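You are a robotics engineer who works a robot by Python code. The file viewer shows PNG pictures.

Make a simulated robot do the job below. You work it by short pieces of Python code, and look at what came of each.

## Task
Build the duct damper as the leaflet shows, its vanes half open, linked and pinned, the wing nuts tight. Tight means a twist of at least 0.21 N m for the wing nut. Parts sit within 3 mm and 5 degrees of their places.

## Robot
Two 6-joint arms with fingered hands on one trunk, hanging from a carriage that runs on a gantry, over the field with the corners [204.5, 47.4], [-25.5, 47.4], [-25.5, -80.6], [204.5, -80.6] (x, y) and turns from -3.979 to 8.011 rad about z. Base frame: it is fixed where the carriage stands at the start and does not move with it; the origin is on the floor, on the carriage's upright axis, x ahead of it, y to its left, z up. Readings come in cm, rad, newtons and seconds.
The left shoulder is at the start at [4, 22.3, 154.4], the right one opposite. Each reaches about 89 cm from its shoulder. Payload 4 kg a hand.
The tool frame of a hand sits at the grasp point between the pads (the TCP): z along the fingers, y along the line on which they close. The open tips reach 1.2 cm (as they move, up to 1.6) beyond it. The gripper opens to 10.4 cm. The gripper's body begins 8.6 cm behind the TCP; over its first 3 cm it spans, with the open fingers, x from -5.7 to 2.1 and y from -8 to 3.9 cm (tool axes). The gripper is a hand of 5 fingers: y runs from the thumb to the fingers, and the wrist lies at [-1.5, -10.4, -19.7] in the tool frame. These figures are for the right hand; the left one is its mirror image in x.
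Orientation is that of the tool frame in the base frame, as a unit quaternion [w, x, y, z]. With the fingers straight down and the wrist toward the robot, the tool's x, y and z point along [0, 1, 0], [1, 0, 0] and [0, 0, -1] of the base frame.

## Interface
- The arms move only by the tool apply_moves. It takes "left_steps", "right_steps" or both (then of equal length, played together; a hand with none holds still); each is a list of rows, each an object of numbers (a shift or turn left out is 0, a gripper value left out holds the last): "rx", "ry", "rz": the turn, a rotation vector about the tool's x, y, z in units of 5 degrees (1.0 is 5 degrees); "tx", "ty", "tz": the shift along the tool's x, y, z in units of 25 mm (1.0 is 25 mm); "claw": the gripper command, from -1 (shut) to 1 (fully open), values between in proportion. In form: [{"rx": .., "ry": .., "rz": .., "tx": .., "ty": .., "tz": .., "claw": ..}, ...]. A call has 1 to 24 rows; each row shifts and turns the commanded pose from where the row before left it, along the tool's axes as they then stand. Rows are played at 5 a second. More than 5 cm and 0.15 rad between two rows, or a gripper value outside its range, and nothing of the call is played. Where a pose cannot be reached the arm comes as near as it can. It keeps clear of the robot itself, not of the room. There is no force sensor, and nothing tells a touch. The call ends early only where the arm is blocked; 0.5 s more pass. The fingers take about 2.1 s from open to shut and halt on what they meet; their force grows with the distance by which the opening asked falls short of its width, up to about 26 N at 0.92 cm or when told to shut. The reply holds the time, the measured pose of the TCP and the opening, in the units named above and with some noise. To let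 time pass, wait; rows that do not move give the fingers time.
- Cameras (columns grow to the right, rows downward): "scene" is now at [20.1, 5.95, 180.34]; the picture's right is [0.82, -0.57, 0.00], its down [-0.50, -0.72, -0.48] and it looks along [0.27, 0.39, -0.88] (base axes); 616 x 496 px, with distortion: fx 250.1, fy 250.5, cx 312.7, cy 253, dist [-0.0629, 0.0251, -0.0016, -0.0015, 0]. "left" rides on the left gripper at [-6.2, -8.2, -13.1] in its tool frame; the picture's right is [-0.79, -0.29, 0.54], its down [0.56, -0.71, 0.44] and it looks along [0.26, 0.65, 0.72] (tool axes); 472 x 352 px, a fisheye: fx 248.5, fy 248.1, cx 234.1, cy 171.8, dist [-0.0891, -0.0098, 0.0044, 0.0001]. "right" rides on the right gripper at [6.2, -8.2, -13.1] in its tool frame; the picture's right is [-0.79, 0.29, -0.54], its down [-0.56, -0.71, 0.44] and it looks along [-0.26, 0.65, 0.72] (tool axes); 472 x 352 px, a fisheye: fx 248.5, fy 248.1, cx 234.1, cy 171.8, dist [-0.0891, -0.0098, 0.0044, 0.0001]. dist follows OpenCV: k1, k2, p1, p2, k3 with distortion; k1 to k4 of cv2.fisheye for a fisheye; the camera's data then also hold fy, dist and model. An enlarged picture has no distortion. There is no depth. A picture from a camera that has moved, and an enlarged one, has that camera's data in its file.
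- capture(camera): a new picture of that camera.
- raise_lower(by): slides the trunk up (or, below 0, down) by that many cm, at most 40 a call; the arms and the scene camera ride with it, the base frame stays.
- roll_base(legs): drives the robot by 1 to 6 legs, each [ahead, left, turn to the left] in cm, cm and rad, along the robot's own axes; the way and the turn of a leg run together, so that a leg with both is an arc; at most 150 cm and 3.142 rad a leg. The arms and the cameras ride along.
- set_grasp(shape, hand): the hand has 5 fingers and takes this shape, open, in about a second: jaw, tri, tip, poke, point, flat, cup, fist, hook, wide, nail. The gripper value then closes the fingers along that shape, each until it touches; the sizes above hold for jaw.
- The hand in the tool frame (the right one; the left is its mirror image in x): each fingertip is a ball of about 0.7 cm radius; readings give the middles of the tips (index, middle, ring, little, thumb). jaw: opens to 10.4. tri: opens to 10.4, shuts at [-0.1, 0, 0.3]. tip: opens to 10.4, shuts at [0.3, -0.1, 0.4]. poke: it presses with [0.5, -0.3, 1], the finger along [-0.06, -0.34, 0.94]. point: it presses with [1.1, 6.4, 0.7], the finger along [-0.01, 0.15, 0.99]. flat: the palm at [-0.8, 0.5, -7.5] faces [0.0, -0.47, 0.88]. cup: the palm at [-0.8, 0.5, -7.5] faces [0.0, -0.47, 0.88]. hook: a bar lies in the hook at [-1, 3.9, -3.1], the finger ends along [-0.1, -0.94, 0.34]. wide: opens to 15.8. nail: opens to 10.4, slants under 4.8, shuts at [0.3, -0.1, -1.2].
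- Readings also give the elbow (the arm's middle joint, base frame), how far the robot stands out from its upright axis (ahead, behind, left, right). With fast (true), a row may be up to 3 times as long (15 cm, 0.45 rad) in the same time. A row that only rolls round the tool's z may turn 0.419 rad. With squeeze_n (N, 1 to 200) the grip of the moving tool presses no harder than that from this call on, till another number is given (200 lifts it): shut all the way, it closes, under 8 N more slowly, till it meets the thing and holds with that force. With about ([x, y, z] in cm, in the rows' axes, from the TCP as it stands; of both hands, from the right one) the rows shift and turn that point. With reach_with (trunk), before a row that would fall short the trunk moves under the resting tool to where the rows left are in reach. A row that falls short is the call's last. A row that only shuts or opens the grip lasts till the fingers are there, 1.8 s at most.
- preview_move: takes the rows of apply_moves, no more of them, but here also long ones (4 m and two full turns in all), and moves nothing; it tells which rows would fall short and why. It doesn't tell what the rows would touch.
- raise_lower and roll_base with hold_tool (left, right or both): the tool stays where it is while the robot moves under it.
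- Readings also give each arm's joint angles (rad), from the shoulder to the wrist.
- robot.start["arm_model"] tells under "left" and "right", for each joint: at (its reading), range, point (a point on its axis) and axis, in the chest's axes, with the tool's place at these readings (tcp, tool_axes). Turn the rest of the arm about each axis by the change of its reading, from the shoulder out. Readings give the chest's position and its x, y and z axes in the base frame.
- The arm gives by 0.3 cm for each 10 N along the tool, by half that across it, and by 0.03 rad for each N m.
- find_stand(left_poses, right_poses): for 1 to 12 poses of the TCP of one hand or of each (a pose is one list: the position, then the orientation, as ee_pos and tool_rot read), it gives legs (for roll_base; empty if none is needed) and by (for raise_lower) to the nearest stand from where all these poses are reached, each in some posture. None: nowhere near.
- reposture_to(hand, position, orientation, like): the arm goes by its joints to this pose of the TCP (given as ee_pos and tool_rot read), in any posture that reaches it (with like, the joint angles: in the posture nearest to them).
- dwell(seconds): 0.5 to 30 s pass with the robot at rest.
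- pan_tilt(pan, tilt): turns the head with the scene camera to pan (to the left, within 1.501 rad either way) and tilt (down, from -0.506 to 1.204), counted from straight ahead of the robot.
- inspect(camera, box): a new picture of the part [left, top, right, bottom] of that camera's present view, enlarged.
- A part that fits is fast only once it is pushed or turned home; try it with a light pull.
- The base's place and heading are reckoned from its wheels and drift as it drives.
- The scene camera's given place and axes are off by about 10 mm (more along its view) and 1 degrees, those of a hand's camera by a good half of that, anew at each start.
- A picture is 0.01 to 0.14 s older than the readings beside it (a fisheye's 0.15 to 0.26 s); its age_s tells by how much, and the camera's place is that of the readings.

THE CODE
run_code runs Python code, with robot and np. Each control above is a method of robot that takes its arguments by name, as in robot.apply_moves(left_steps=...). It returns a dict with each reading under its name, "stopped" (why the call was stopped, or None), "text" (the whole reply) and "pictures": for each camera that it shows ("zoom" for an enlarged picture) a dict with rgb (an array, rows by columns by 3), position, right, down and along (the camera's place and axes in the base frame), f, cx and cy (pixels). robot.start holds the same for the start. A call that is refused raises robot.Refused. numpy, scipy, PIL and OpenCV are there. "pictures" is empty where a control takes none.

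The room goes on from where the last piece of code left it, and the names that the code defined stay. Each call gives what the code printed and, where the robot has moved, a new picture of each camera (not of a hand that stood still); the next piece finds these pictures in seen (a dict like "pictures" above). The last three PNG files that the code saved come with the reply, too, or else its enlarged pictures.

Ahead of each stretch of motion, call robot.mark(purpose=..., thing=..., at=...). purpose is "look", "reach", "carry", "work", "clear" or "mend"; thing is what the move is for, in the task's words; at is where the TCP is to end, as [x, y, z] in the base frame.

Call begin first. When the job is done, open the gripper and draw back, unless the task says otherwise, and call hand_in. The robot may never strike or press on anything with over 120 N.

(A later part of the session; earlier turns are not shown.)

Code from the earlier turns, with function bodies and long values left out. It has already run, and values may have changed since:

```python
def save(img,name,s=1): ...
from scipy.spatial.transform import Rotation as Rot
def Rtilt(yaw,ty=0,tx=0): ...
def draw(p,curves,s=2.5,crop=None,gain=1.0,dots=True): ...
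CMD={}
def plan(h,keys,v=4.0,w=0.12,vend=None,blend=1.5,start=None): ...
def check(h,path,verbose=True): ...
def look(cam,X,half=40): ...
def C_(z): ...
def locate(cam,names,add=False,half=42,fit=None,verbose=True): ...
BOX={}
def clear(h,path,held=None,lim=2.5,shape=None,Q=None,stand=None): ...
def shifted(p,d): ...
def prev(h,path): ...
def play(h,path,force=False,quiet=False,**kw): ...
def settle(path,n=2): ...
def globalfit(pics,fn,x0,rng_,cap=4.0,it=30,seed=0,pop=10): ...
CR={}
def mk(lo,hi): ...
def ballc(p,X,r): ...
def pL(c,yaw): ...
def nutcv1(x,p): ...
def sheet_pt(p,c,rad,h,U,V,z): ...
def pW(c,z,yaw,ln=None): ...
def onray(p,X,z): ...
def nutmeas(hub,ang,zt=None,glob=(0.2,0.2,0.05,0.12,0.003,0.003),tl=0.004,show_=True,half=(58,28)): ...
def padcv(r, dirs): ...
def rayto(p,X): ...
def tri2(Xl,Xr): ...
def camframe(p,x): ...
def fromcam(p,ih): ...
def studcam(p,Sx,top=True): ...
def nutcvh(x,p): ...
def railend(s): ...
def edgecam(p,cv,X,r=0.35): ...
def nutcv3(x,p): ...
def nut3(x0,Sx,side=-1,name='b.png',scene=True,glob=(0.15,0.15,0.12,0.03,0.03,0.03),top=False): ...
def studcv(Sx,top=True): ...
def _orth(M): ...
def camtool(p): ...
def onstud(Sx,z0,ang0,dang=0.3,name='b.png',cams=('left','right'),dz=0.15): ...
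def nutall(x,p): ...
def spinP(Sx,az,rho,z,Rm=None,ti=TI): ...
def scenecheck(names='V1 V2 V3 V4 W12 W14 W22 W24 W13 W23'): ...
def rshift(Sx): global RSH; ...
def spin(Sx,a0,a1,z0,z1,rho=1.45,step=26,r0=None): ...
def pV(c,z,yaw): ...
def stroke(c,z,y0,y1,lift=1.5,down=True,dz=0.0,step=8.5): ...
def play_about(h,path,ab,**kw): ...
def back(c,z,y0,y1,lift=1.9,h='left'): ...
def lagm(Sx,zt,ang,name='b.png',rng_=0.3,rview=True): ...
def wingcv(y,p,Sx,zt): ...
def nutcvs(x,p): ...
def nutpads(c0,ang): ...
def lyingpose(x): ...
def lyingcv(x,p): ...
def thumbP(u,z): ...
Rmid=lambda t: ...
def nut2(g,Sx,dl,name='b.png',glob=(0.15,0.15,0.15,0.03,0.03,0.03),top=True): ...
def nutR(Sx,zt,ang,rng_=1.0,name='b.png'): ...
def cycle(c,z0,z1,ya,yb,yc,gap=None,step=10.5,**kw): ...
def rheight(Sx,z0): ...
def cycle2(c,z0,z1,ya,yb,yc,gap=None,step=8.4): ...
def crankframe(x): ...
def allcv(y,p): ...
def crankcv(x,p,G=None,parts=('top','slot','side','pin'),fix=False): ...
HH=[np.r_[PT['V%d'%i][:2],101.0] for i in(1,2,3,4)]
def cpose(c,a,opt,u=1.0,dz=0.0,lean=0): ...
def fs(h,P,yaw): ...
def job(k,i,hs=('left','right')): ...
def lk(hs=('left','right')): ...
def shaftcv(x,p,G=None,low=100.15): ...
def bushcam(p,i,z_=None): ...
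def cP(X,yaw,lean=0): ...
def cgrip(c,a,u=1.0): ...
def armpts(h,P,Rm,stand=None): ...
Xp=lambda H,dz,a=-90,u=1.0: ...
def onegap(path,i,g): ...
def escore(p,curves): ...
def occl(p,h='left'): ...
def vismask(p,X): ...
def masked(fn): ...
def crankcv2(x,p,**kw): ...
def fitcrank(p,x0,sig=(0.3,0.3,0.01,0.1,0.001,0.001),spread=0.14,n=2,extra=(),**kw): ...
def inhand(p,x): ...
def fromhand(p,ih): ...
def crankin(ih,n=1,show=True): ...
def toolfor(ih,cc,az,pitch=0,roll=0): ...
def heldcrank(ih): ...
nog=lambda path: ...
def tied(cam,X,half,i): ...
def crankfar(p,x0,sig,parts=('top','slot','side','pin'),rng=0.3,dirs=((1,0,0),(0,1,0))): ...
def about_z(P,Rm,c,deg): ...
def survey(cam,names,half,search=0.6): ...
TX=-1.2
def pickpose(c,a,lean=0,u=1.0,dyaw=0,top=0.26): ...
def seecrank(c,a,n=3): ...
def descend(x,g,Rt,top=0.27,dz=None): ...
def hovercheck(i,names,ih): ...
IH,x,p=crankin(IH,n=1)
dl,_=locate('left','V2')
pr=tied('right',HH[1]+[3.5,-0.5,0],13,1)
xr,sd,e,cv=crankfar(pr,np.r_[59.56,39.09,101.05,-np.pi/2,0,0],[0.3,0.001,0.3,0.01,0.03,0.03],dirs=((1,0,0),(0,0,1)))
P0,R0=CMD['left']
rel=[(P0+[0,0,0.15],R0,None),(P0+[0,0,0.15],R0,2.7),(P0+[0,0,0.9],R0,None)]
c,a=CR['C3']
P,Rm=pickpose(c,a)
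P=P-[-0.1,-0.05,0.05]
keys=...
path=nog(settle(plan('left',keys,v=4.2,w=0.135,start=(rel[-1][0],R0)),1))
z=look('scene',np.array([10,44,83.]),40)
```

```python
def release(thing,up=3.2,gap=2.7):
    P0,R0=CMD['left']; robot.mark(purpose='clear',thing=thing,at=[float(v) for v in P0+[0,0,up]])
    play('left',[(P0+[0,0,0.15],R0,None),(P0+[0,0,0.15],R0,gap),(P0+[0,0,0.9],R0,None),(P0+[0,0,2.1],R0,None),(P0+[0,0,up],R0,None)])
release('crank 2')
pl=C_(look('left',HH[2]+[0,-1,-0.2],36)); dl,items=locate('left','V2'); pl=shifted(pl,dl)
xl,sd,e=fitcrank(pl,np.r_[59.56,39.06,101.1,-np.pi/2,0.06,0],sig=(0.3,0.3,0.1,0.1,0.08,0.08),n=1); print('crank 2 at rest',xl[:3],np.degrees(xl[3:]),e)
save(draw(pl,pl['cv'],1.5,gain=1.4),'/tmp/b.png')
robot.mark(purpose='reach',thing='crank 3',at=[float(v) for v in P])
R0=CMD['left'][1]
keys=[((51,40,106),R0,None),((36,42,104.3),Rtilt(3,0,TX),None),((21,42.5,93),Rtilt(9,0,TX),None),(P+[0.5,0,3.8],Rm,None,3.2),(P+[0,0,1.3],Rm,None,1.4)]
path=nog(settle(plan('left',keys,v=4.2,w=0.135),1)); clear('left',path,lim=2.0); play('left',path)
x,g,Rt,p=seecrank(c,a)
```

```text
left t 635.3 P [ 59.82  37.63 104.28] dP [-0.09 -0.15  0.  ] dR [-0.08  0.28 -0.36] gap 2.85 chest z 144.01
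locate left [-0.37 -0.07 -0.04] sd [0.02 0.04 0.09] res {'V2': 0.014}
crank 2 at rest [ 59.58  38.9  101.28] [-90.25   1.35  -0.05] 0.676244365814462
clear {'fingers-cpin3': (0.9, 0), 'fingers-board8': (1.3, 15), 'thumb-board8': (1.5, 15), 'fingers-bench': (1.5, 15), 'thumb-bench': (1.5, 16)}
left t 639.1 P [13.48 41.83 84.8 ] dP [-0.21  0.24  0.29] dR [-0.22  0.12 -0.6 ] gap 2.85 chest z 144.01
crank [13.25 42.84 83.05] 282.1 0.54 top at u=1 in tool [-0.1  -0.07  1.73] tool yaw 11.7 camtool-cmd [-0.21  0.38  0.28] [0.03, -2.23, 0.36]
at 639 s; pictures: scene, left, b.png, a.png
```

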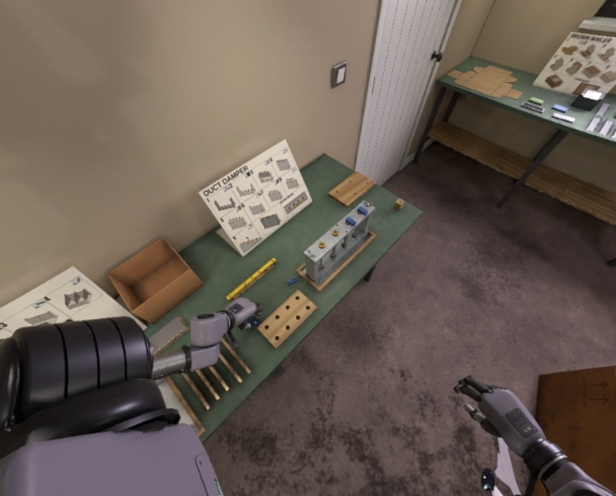

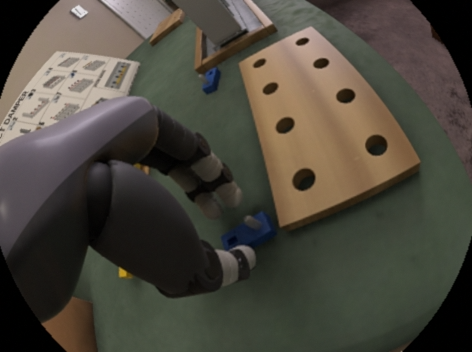

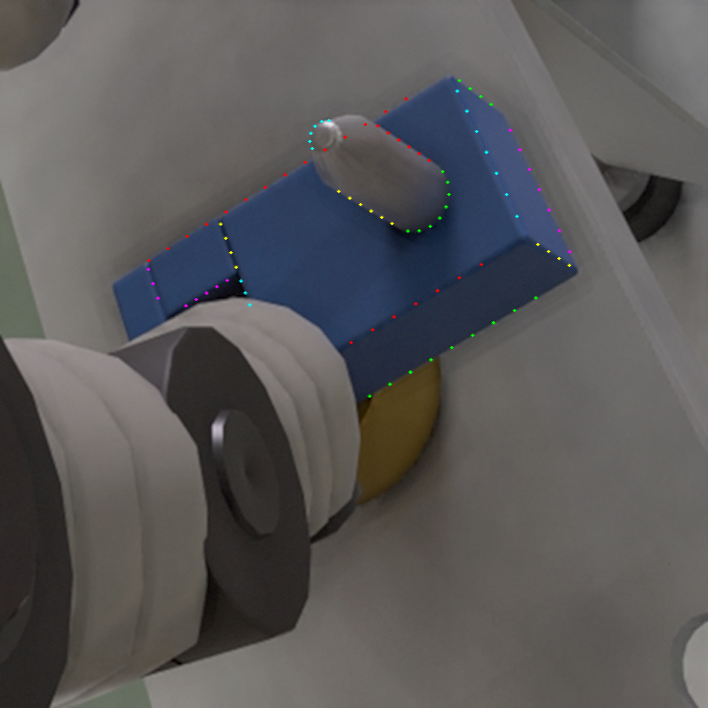

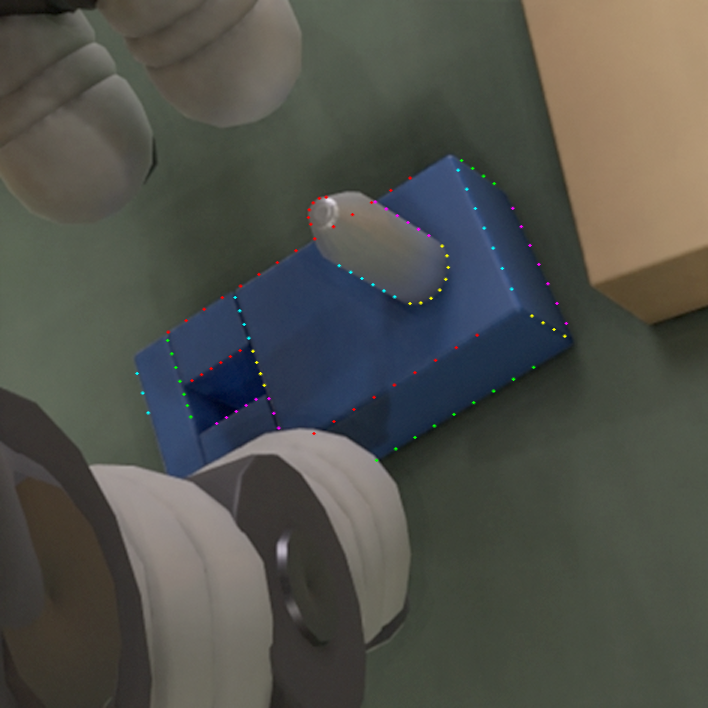

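```python
descend(x,g,Rt,dz=-1.5)
x,g,Rt,p=seecrank(x[:3],np.degrees(x[3]),n=2)
if 0.1<g[2]<0.34 and abs(g[1])<0.3:
    P0,R0=CMD['left']; play('left',[(P0,R0,0.0),(P0,R0,None),(P0,R0,None)],squeeze_n=10)
    IH,x,p=crankin(inhand(p,x),n=3)
ps=tied('scene',np.array([60,38.5,101.]),16,1)
for i in (2,3):
    xq,sd,e,cv=crankfar(ps,np.r_[HH[i][0],39.06,101.05,-np.pi/2,0.04,0],[0.3,0.3,0.05,0.05,0.1,0.05]); print('scene',i,xq[:3],np.degrees(xq[3:]),np.degrees(sd[3:]),e)
save(draw(ps,cv,1.5,gain=1.5),'/tmp/c.png')
```

```text
left t 640.0 P [13.47 41.59 83.28] dP [-0.25  0.25  0.27] dR [-0.22  0.12 -0.57] gap 2.86 chest z 144.01
[[-0.7, 2.0, 0.41], [1.05, 2.1, 0.42], [2.63, -0.83, -5.5], [4.18, -0.96, -6.12], [0.03, -2.23, 0.36]]
crank [13.15 42.85 82.82] 282.0 0.5 top at u=1 in tool [0.15 0.01 0.44] tool yaw 12.2 camtool-cmd [-0.34  0.39  0.25] [0.03, -2.23, 0.36]
scene tie [-0.02  0.14  0.  ]
scene 2 [ 59.6   39.01 101.04] [-90.25   1.61  -0.01] [0.16 0.19 0.26] 0.3703564014339951
scene 3 [ 66.51  39.04 101.06] [-90.1    4.79   1.05] [0.19 0.21 0.28] 0.38581830707469567
at 640 s; pictures: scene, left, a.png, c.png
```

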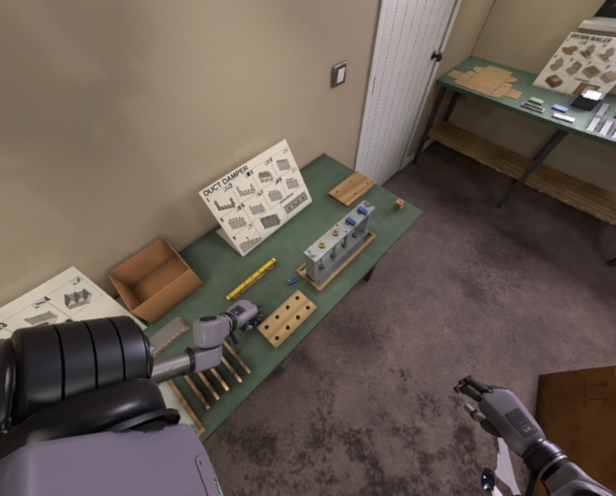

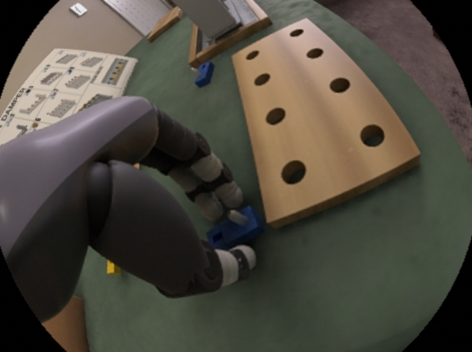

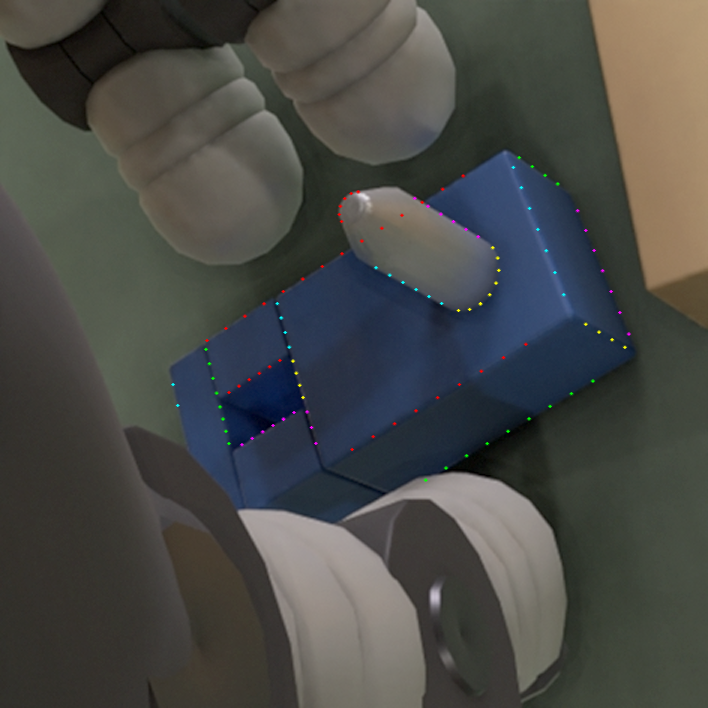

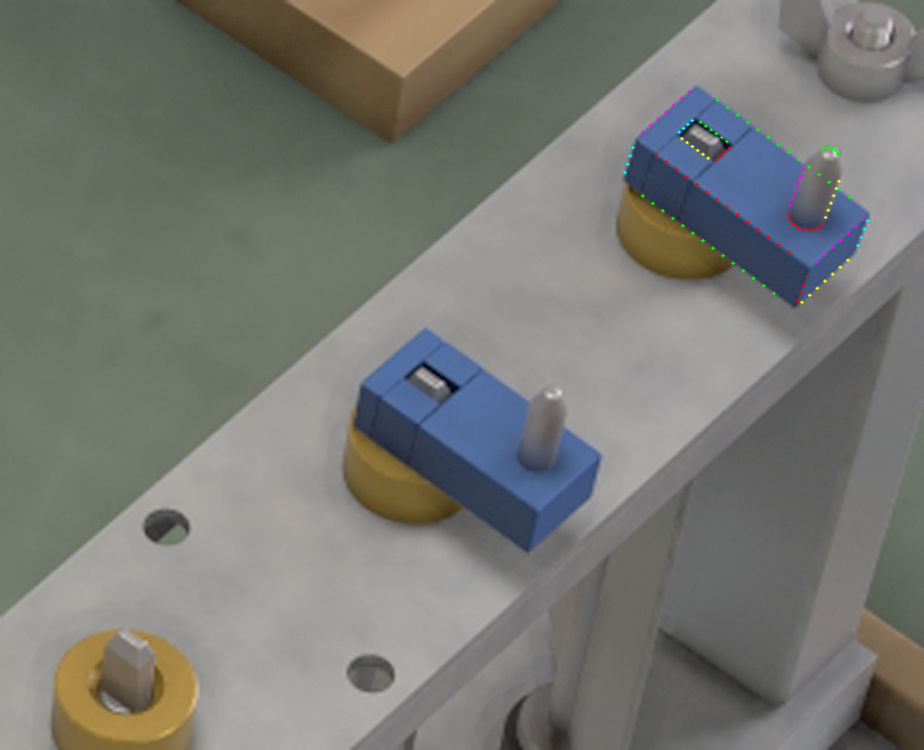

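```python
P0,R0=CMD['left']; P0=P0-[0,0,0.07]; play('left',[(P0,R0,0.0),(P0,R0,None),(P0,R0,None)],squeeze_n=10)
IH,x,p=crankin(inhand(p,x),n=3)
P0,R0=CMD['left']; OFFD=np.array([-0.2,-0.03,-0.03])
P,Rm=toolfor(IH,[52.54,39.05,102.9],-90+0.4); P=P-OFFD
keys=[(P0+[0,0.1,1.5],R0,None,0.8),(P0+[1,0.5,5],R0,None,2.5),((24,43,97),Rtilt(7,0,TX),None,3.8),((36,42,104.5),Rtilt(3,0,TX),None,3.8),(P+[-4,0.6,1.8],Rm,None,3.5),(P+[-0.5,0.1,0.8],Rm,None,2),(P,Rm,None,1)]
path=nog(settle(plan('left',keys,v=4.0,w=0.135),1))
check('left',path); clear('left',[(p_,r,1.3) for p_,r,g in path],held=heldcrank(IH),lim=2.0); print(prev('left',path))
```

```text
left t 641.7 P [13.62 41.59 83.24] dP [-0.1   0.25  0.3 ] dR [-0.35  0.51 -0.5 ] gap 1.01 chest z 144.01
crank [12.92 42.61 83.15] [-71.38   0.28  -0.77] sd [0.01 0.01 0.03] [0.23 0.17 0.22] 0.44 in hand [ 1.08 -0.41  0.07] tips in crank [[1.84, 1.39, -0.29], [0.21, 1.34, -0.24], [0.92, -1.33, -0.23]]
rows 20 err 0.02 margins [0.27 0.53 0.35 2.41 0.76 1.74] min|q6| 0.45 max dq [0.19 0.15 0.11 0.14 0.11 0.21] end q [ 0.35  0.44  1.52  0.4  -1.2   0.06]
clear {'fingers-bench': (0.3, 0), 'fingers-board8': (0.8, 0), 'thumb-bench': (0.3, 0), 'thumb-board8': (0.9, 0), 'held-bench': (-0.2, 0), 'held-board8': (0.0, 0), 'fingers-shaft2': (1.4, 19), 'held-shaft2': (0.2, 18), 'thumb-shaft2': (0.9, 19), 'held-bush2': (1.5, 19), 'thumb-bush2': (1.9, 18)}
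['every row is in reach']
at 642 s; pictures: scene, left, a.png
```

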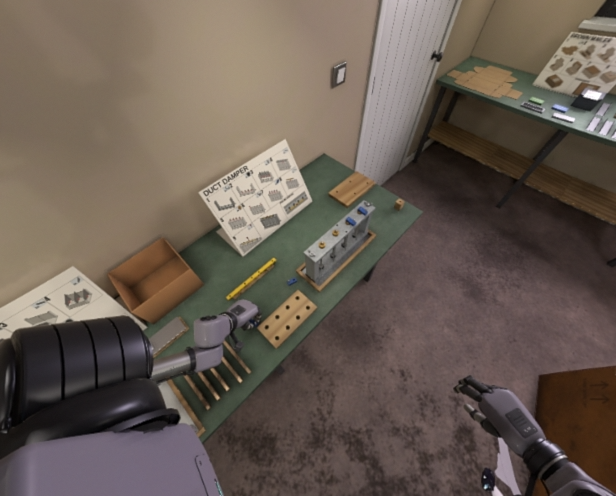

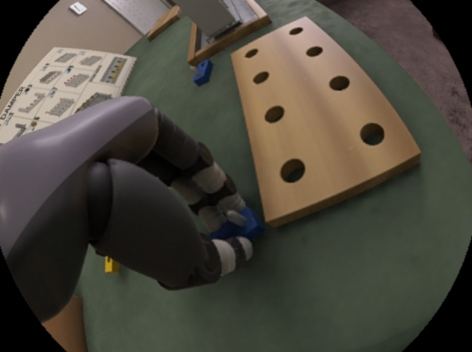

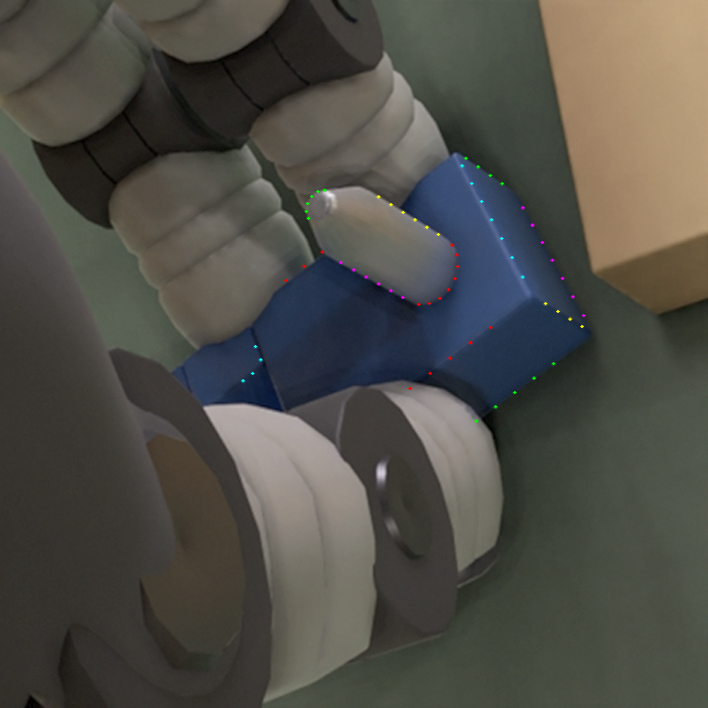

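```python
robot.mark(purpose='carry',thing='crank 3',at=[52.9,38.0,101.1])
play('left',path)
IH,xt,xr=hovercheck(1,'V1',IH)
```

```text
left t 645.9 P [ 53.    37.94 103.07] dP [-0.04 -0.02  0.05] dR [-0.31  0.23 -0.22] gap 0.93 chest z 144.01
crank [ 52.84  39.33 102.95] [-91.91  -0.77  -0.99] sd [0.02 0.01 0.03] [0.19 0.17 0.22] 0.48 in hand [ 1.23 -0.32  0.19] tips in crank [[1.93, 1.35, -0.17], [0.3, 1.24, -0.11], [1.01, -1.28, -0.12]]
locate left [-0.3  -0.02 -0.03] sd [0.02 0.04 0.09] res {'V1': 0.011}
true crank (left cam) [ 52.55  39.32 102.92]
right tie [-0.03  0.   -0.08]
right [ 52.54  39.32 103.11] [-91.85  -0.59  -0.7 ] 0.6334188543921919
shaft in right [52.61 39.1   1.55]
at 646 s; pictures: scene, left, a.png, b.png, c.png
```

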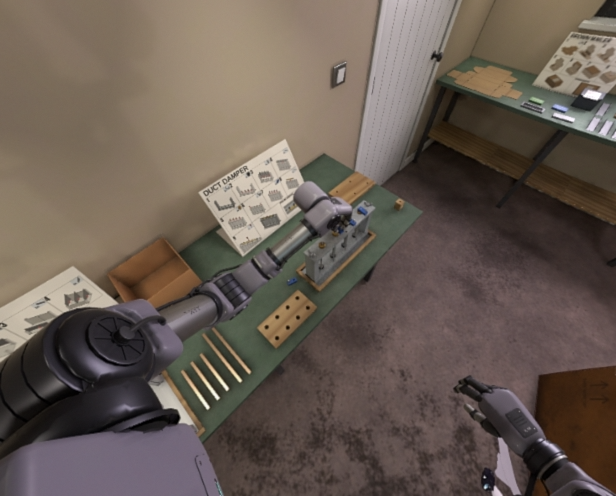

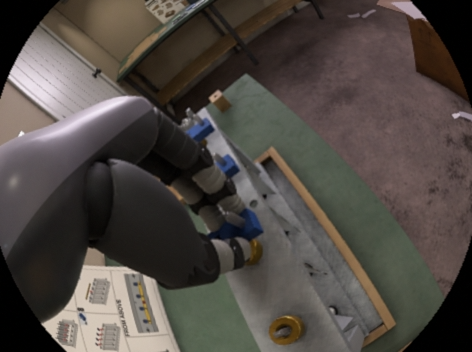

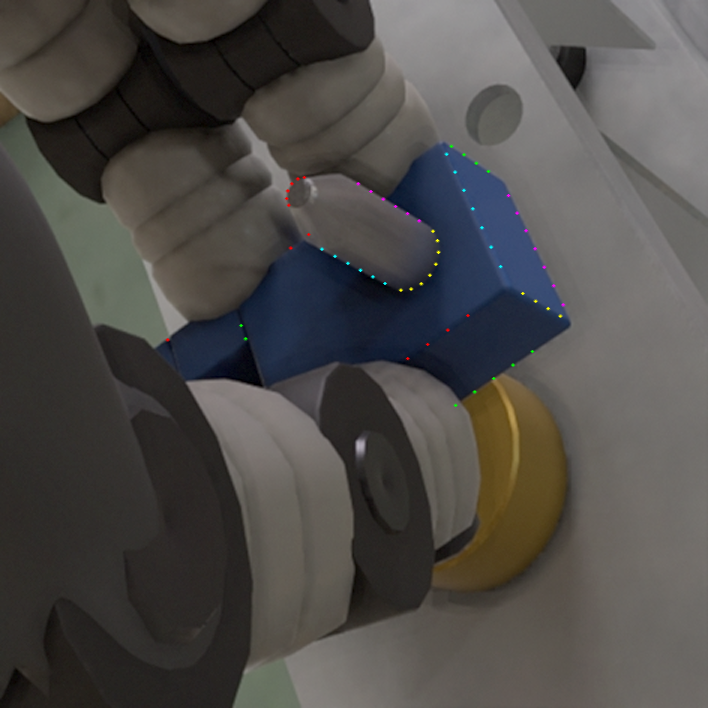

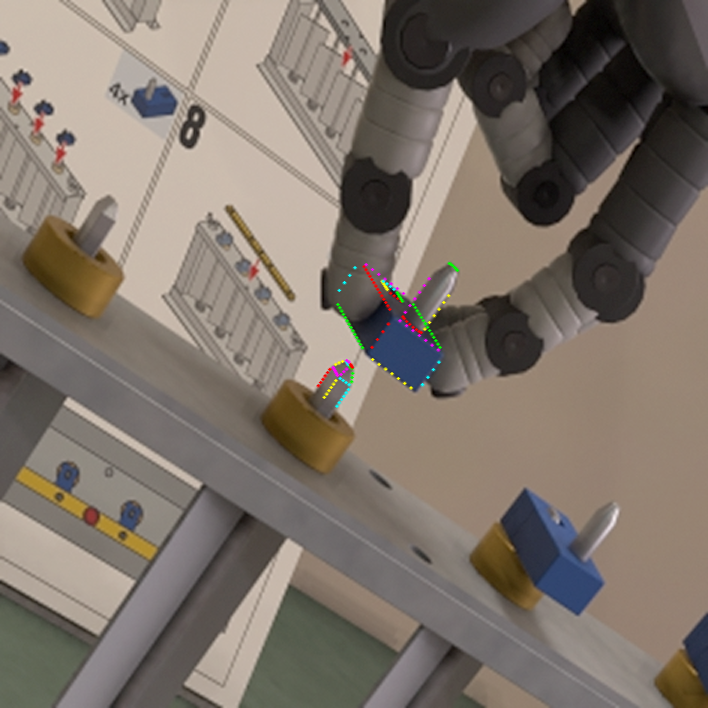

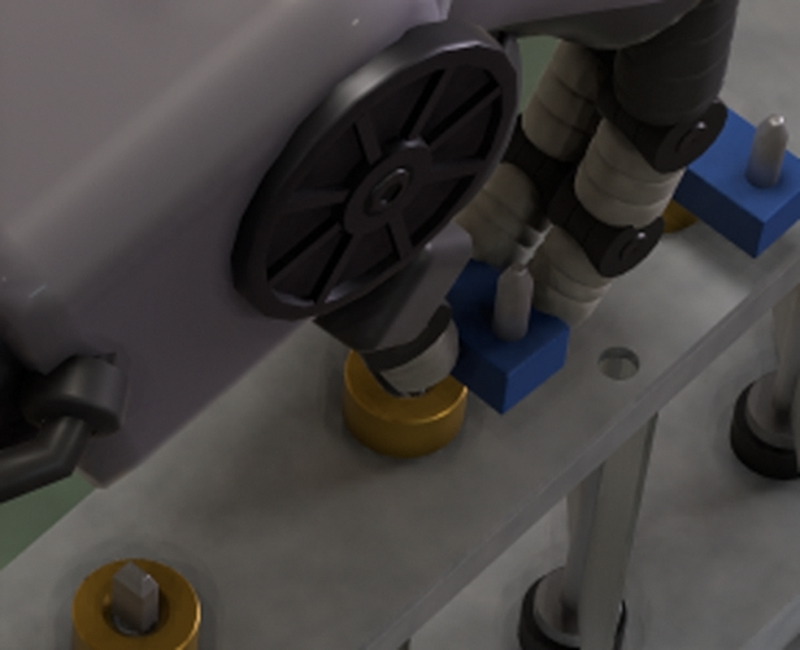

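```python
def fixpose(cc,eul,tc,teul,h='left'):
    P0,R0=CMD[h]; dR=Rot.from_euler('ZYX',teul,degrees=True).as_matrix()@Rot.from_euler('ZYX',eul,degrees=True).as_matrix().T
    return np.array(tc,float)+dR@(P0-np.array(cc)),dR@R0
P,Rm=fixpose([52.49,39.26,103.05],[-91.9,-0.7,-0.85],[52.55,39.06,103.05],[-90.2,-0.7,0])
play('left',[(P+[0,0,-d],Rm,None) for d in (0.3,0.7,1.05,1.35,1.35)])
IH,xt,xr=hovercheck(1,'V1',IH)
```

```text
left t 647.0 P [ 53.17  37.68 101.91] dP [ 0.03 -0.1   0.23] dR [-0.19  0.1  -0.8 ] gap 0.89 chest z 144.01
crank [ 52.73  38.72 102.28] [-92.02   4.31   1.43] sd [0.02 0.01 0.03] [0.34 0.35 0.36] 0.68 in hand [ 0.94 -0.51 -0.39] tips in crank [[1.68, 1.6, -0.64], [0.05, 1.45, -0.79], [0.98, -1.15, -0.6]]
locate left [-0.15  0.08  0.03] sd [0.02 0.05 0.09] res {'V1': 0.006}
true crank (left cam) [ 52.58  38.8  102.31]
right tie [-0.06  0.   -0.03]
right [ 52.87  38.8  102.04] [-92.15   5.87   0.51] 0.7551590375319708
shaft in right [52.64 39.1   1.57]
at 647 s; pictures: scene, left, a.png, b.png, c.png
```

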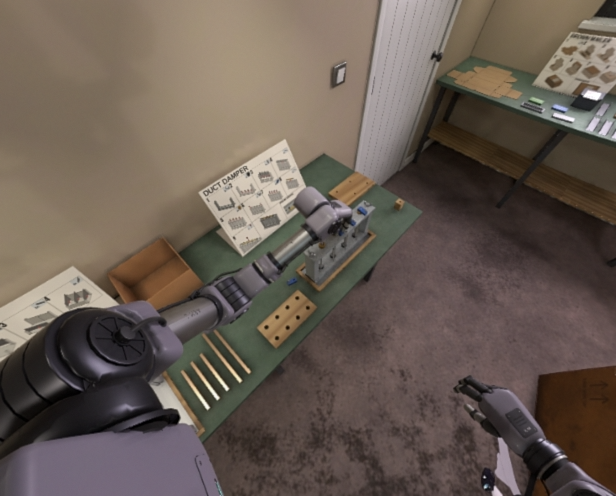

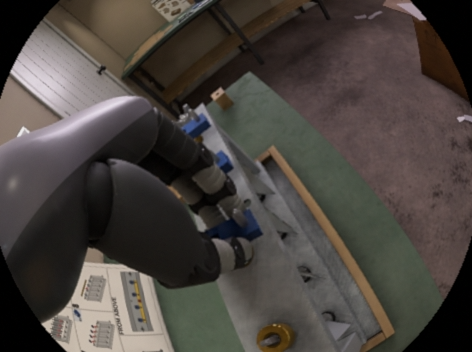

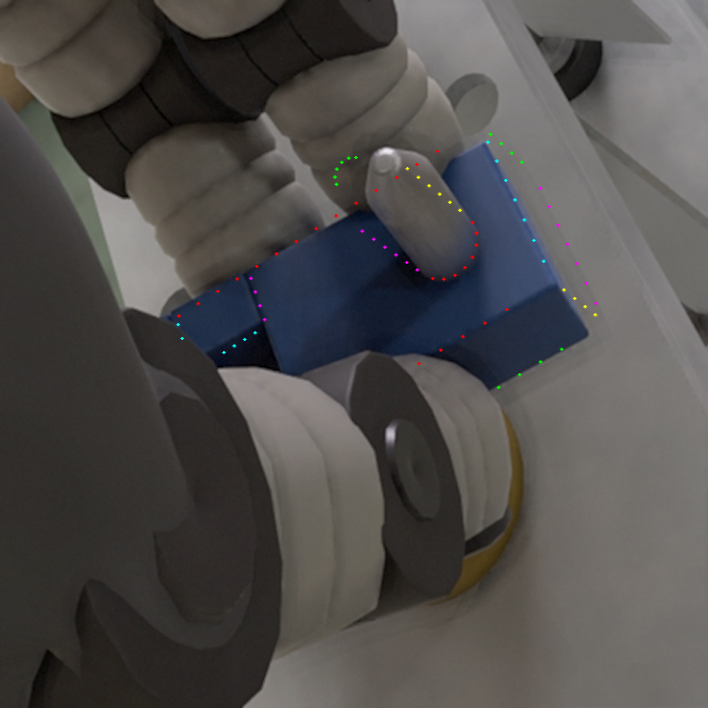

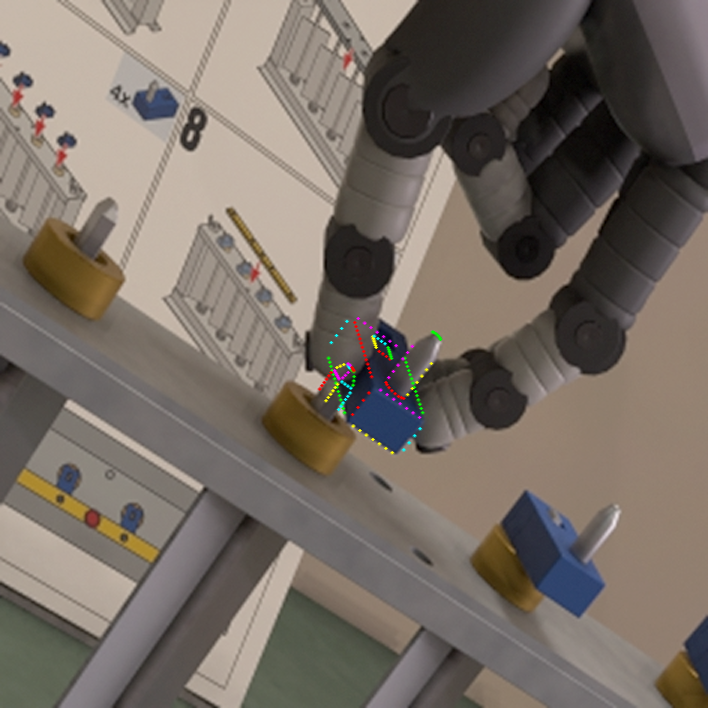

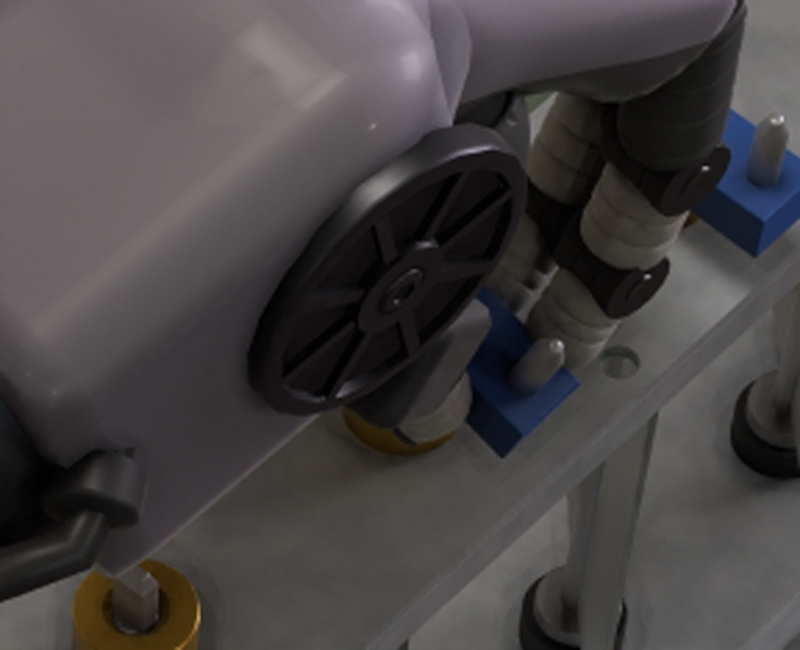

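```python
pl=C_(look('left',np.array([52.6,38.2,101.8]),45)); dl,_=locate('left','V1'); 
f=masked(lambda x_,p_:crankcv2(x_,p_)); x0=np.r_[52.75,38.85,102.2,np.radians(-91),np.radians(17),0]; f(x0,pl)
xg,s=globalfit([pl],f,x0,np.array([0.3,0.35,0.3,0.08,0.15,0.1]),it=60,pop=15); print(xg[:3],np.degrees(xg[3:]),s)
x,sd,e=fitcrank(pl,xg,sig=(0.3,0.3,0.15,0.1,0.08,0.08),n=0.5); print(x[:3]+dl,np.degrees(x[3:]),e); IH=inhand(pl,x); print(IH[0])
save(draw(pl,pl['cv'],1.5,gain=1.4),'/tmp/a.png')
pr=tied('right',HH[1]+[0,-0.5,0.5],8,1); xt=x.copy(); xt[:3]+=dl
xr,sd,e,cv=crankfar(pr,xt,[0.3,0.001,0.3,0.01,0.03,0.03],dirs=((1,0,0),(0,0,1))); print('right',xr[:3],np.degrees(xr[3:]),e)
save(draw(pr,cv,2,gain=1.6),'/tmp/b.png')
ps=tied('scene',np.array([51,38.5,101.]),14,0)
xq,sd,e,cv=crankfar(ps,np.r_[xr[:3],x[3:]],[0.3,0.3,0.001,0.01,0.02,0.02]); print('scene',xq[:3],np.degrees(xq[3:]),e); save(draw(ps,cv,1.5,gain=1.5),'/tmp/c.png')
```

```text
locate left [-0.15  0.08  0.03] sd [0.02 0.05 0.09] res {'V1': 0.006}
[ 52.83  38.79 102.22] [-88.57  13.49   1.01] 0.9639479068539178
[ 52.75  38.91 102.17] [-89.84  13.55   1.14] 0.5658473337719885
[ 1.06 -0.35 -0.25]
right tie [-0.05  0.   -0.05]
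right [ 52.84  38.91 102.24] [-90.16  11.35   1.49] 0.5372008888723973
scene tie [0.01 0.15 0.  ]
scene [ 53.    38.71 102.24] [-90.43  12.94   1.51] 0.29303129969123354
at 647 s; pictures: a.png, b.png, c.png
```

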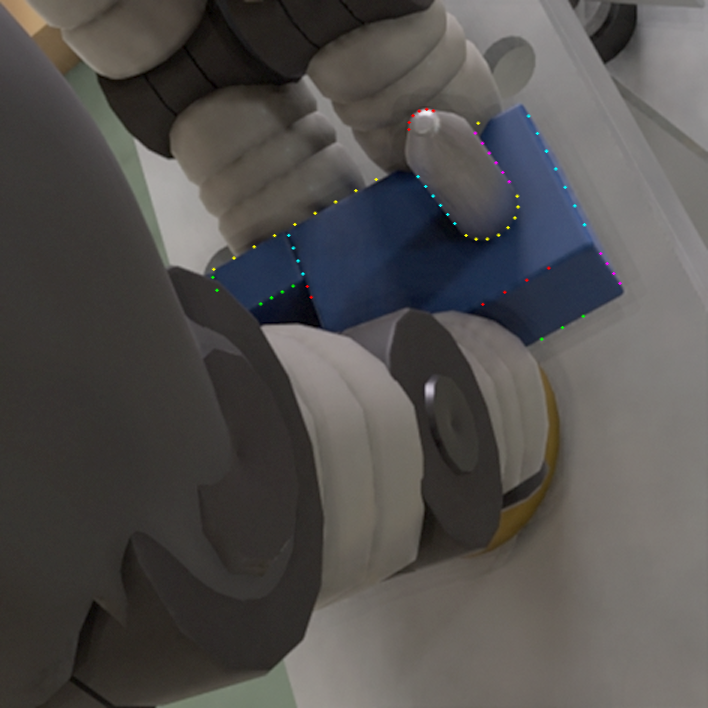

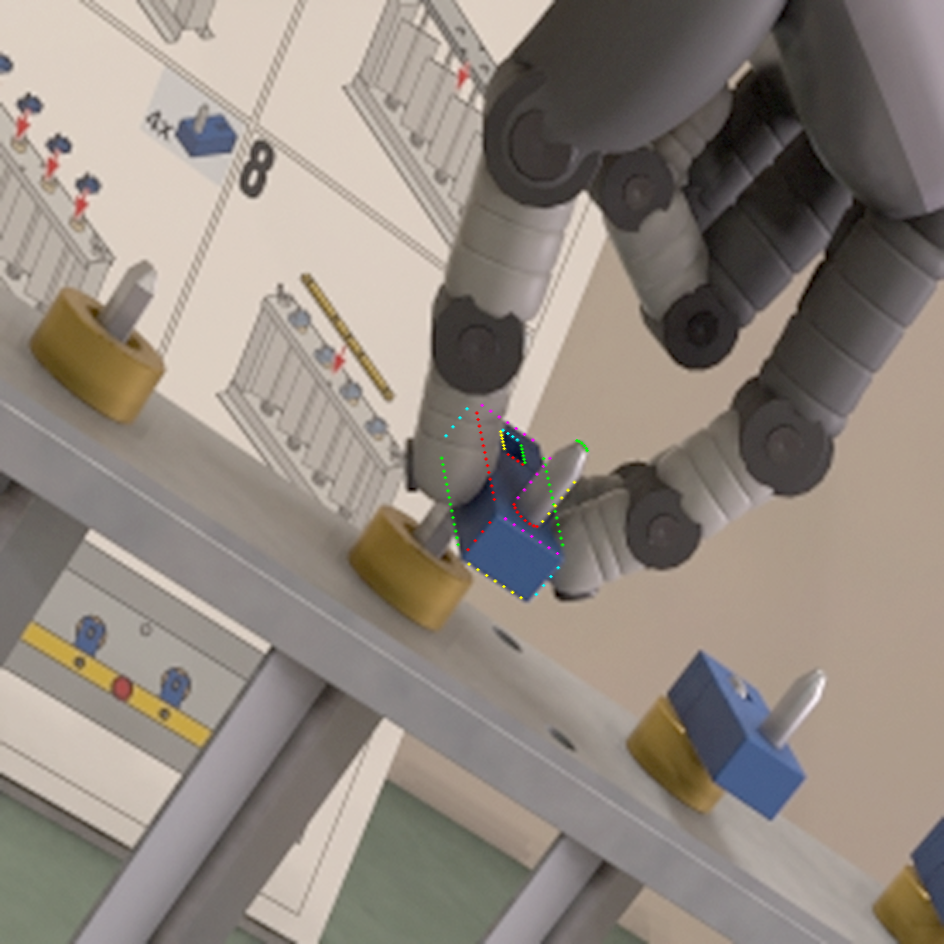

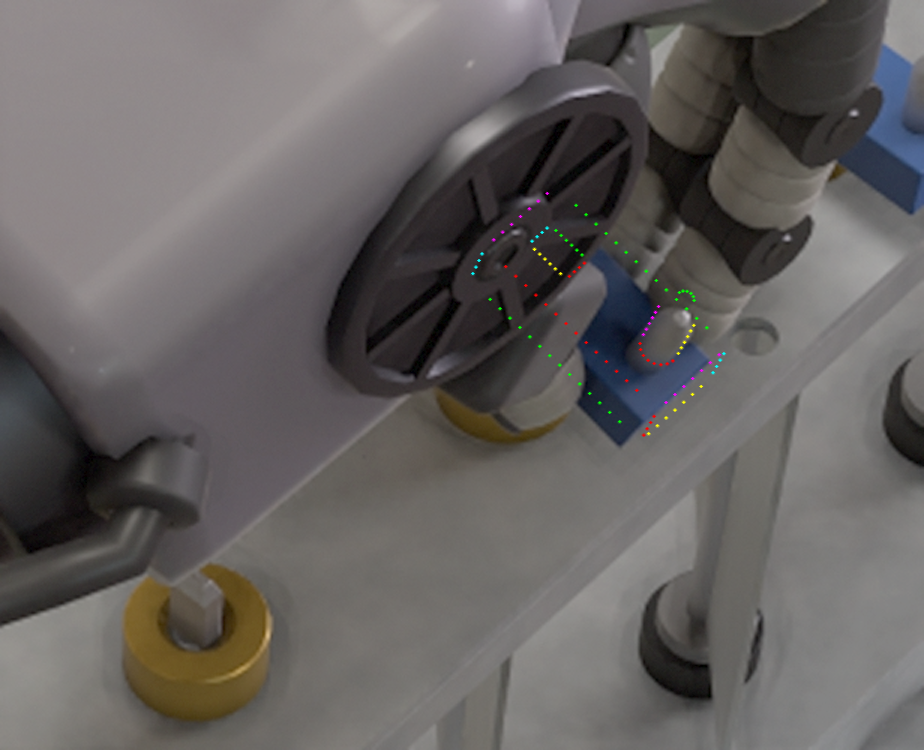

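```python
robot.mark(purpose='mend',thing='crank 3',at=[52.9,38.0,102.2])
P0,R0=CMD['left']
P,Rm=fixpose([52.76,38.91,102.05],[-89.9,13.0,1.2],[52.57,39.08,102.6],[-90.0,0,0.3])
path=nog(settle(plan('left',[(P0+[0,0,0.5],R0,None,0.5),(P,Rm,None,1)],w=0.06),1))
check('left',path); clear('left',[(p_,r,1.3) for p_,r,g in path]+[(P-[0,0,1.6],Rm,2.7)],lim=2.0)
play('left',path)
IH,xt,xr=hovercheck(1,'V1',IH)
```

```text
rows 7 err 0.01 margins [1.47 0.59 1.   2.19 0.85 2.87] min|q6| 1.11 max dq [0.   0.03 0.01 0.08 0.02 0.01] end q [ 0.32  0.53  1.49  0.67 -1.11  0.13]
clear {'fingers-shaft2': (0.9, 6), 'fingers-toprail': (0.8, 7), 'fingers-bush2': (0.7, 7), 'thumb-shaft2': (0.2, 0), 'thumb-toprail': (0.9, 7), 'thumb-bush2': (0.0, 7), 'fingers-crank3': (1.9, 7)}
left t 648.6 P [ 52.72  37.8  102.39] dP [-0.22 -0.09 -0.09] dR [ 0.08  0.33 -0.65] gap 0.86 chest z 144.01
crank [ 52.72  39.12 102.37] [-90.8    1.54   0.3 ] sd [0.02 0.01 0.03] [0.23 0.21 0.24] 0.58 in hand [ 1.07 -0.31 -0.23] tips in crank [[1.86, 1.36, -0.15], [0.26, 1.3, -0.53], [0.99, -1.33, -0.28]]
locate left [-0.17 -0.04 -0.02] sd [0.02 0.03 0.1 ] res {'V1': 0.006}
true crank (left cam) [ 52.55  39.09 102.36]
right tie [-0.03  0.    0.01]
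right [ 52.64  39.09 102.31] [-90.74   2.48   0.42] 0.6099492434096687
shaft in right [52.65 39.1   1.56]
at 649 s; pictures: scene, left, a.png, b.png, c.png
```

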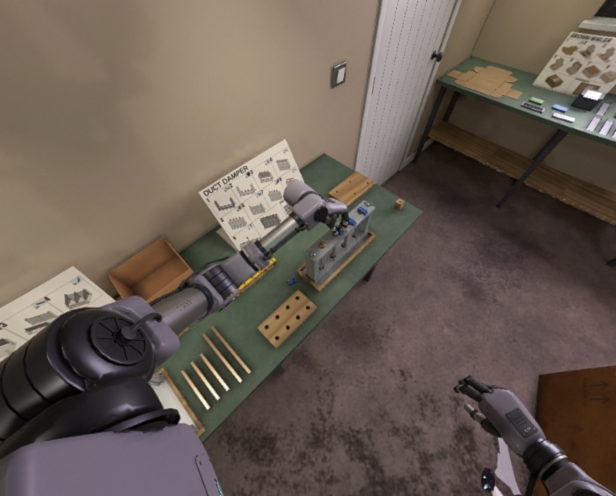

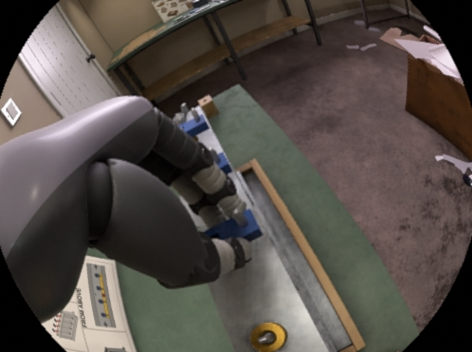

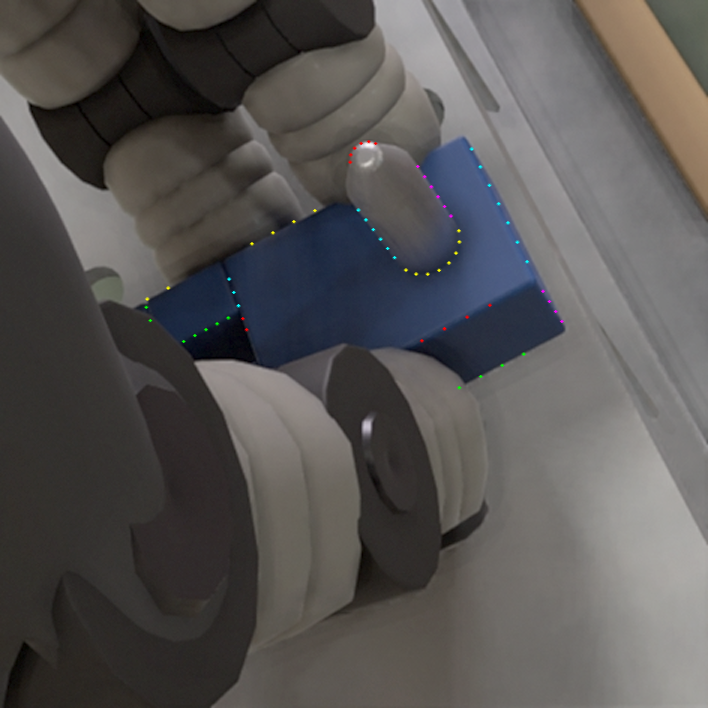

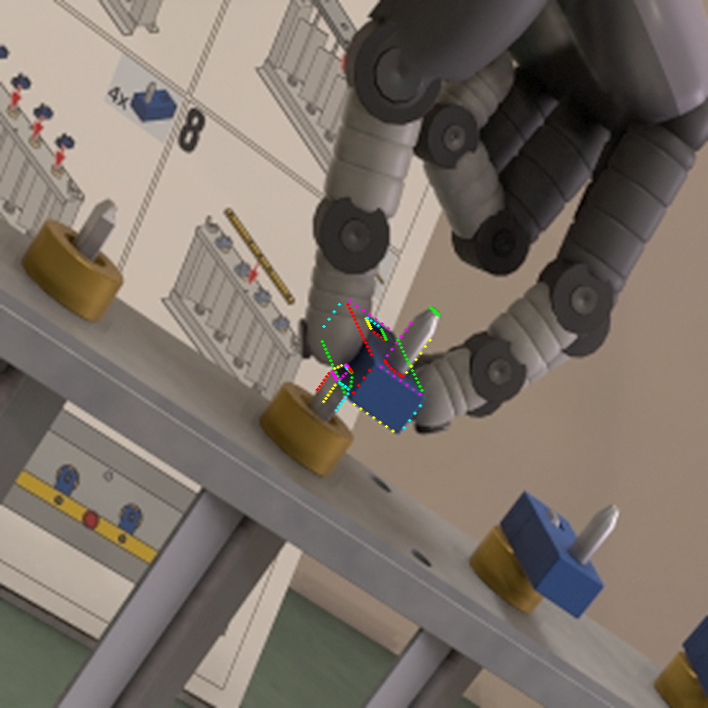

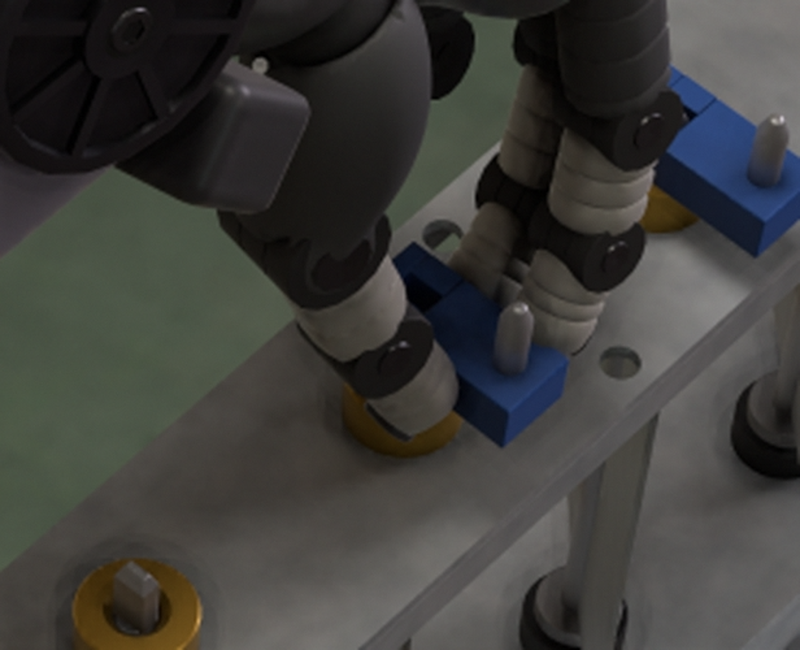

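```python
P0,R0=CMD['left']
play('left',[(P0+[0,-0.03,-d],R0,None) for d in (0.25,0.45,0.6,0.6)])
IH,xt,xr=hovercheck(1,'V1',IH)
```

```text
left t 649.4 P [ 52.82  37.79 101.65] dP [-0.12 -0.07 -0.23] dR [ 0.08  0.33 -0.65] gap 0.86 chest z 144.01
crank [ 52.64  38.96 101.76] [-90.99   1.42   0.35] sd [0.02 0.01 0.03] [0.25 0.24 0.24] 0.71 in hand [ 1.07 -0.31 -0.22] tips in crank [[1.86, 1.36, -0.14], [0.26, 1.29, -0.52], [1.0, -1.34, -0.27]]
locate left [-0.14  0.04  0.  ] sd [0.02 0.03 0.1 ] res {'V1': 0.005}
true crank (left cam) [ 52.5   39.   101.77]
right tie [-0.15  0.   -0.07]
right [ 52.43  39.   101.81] [-90.96   1.71   0.5 ] 0.705506248040849
shaft in right [52.6  39.1   1.58]
at 649 s; pictures: scene, left, a.png, b.png, c.png
```

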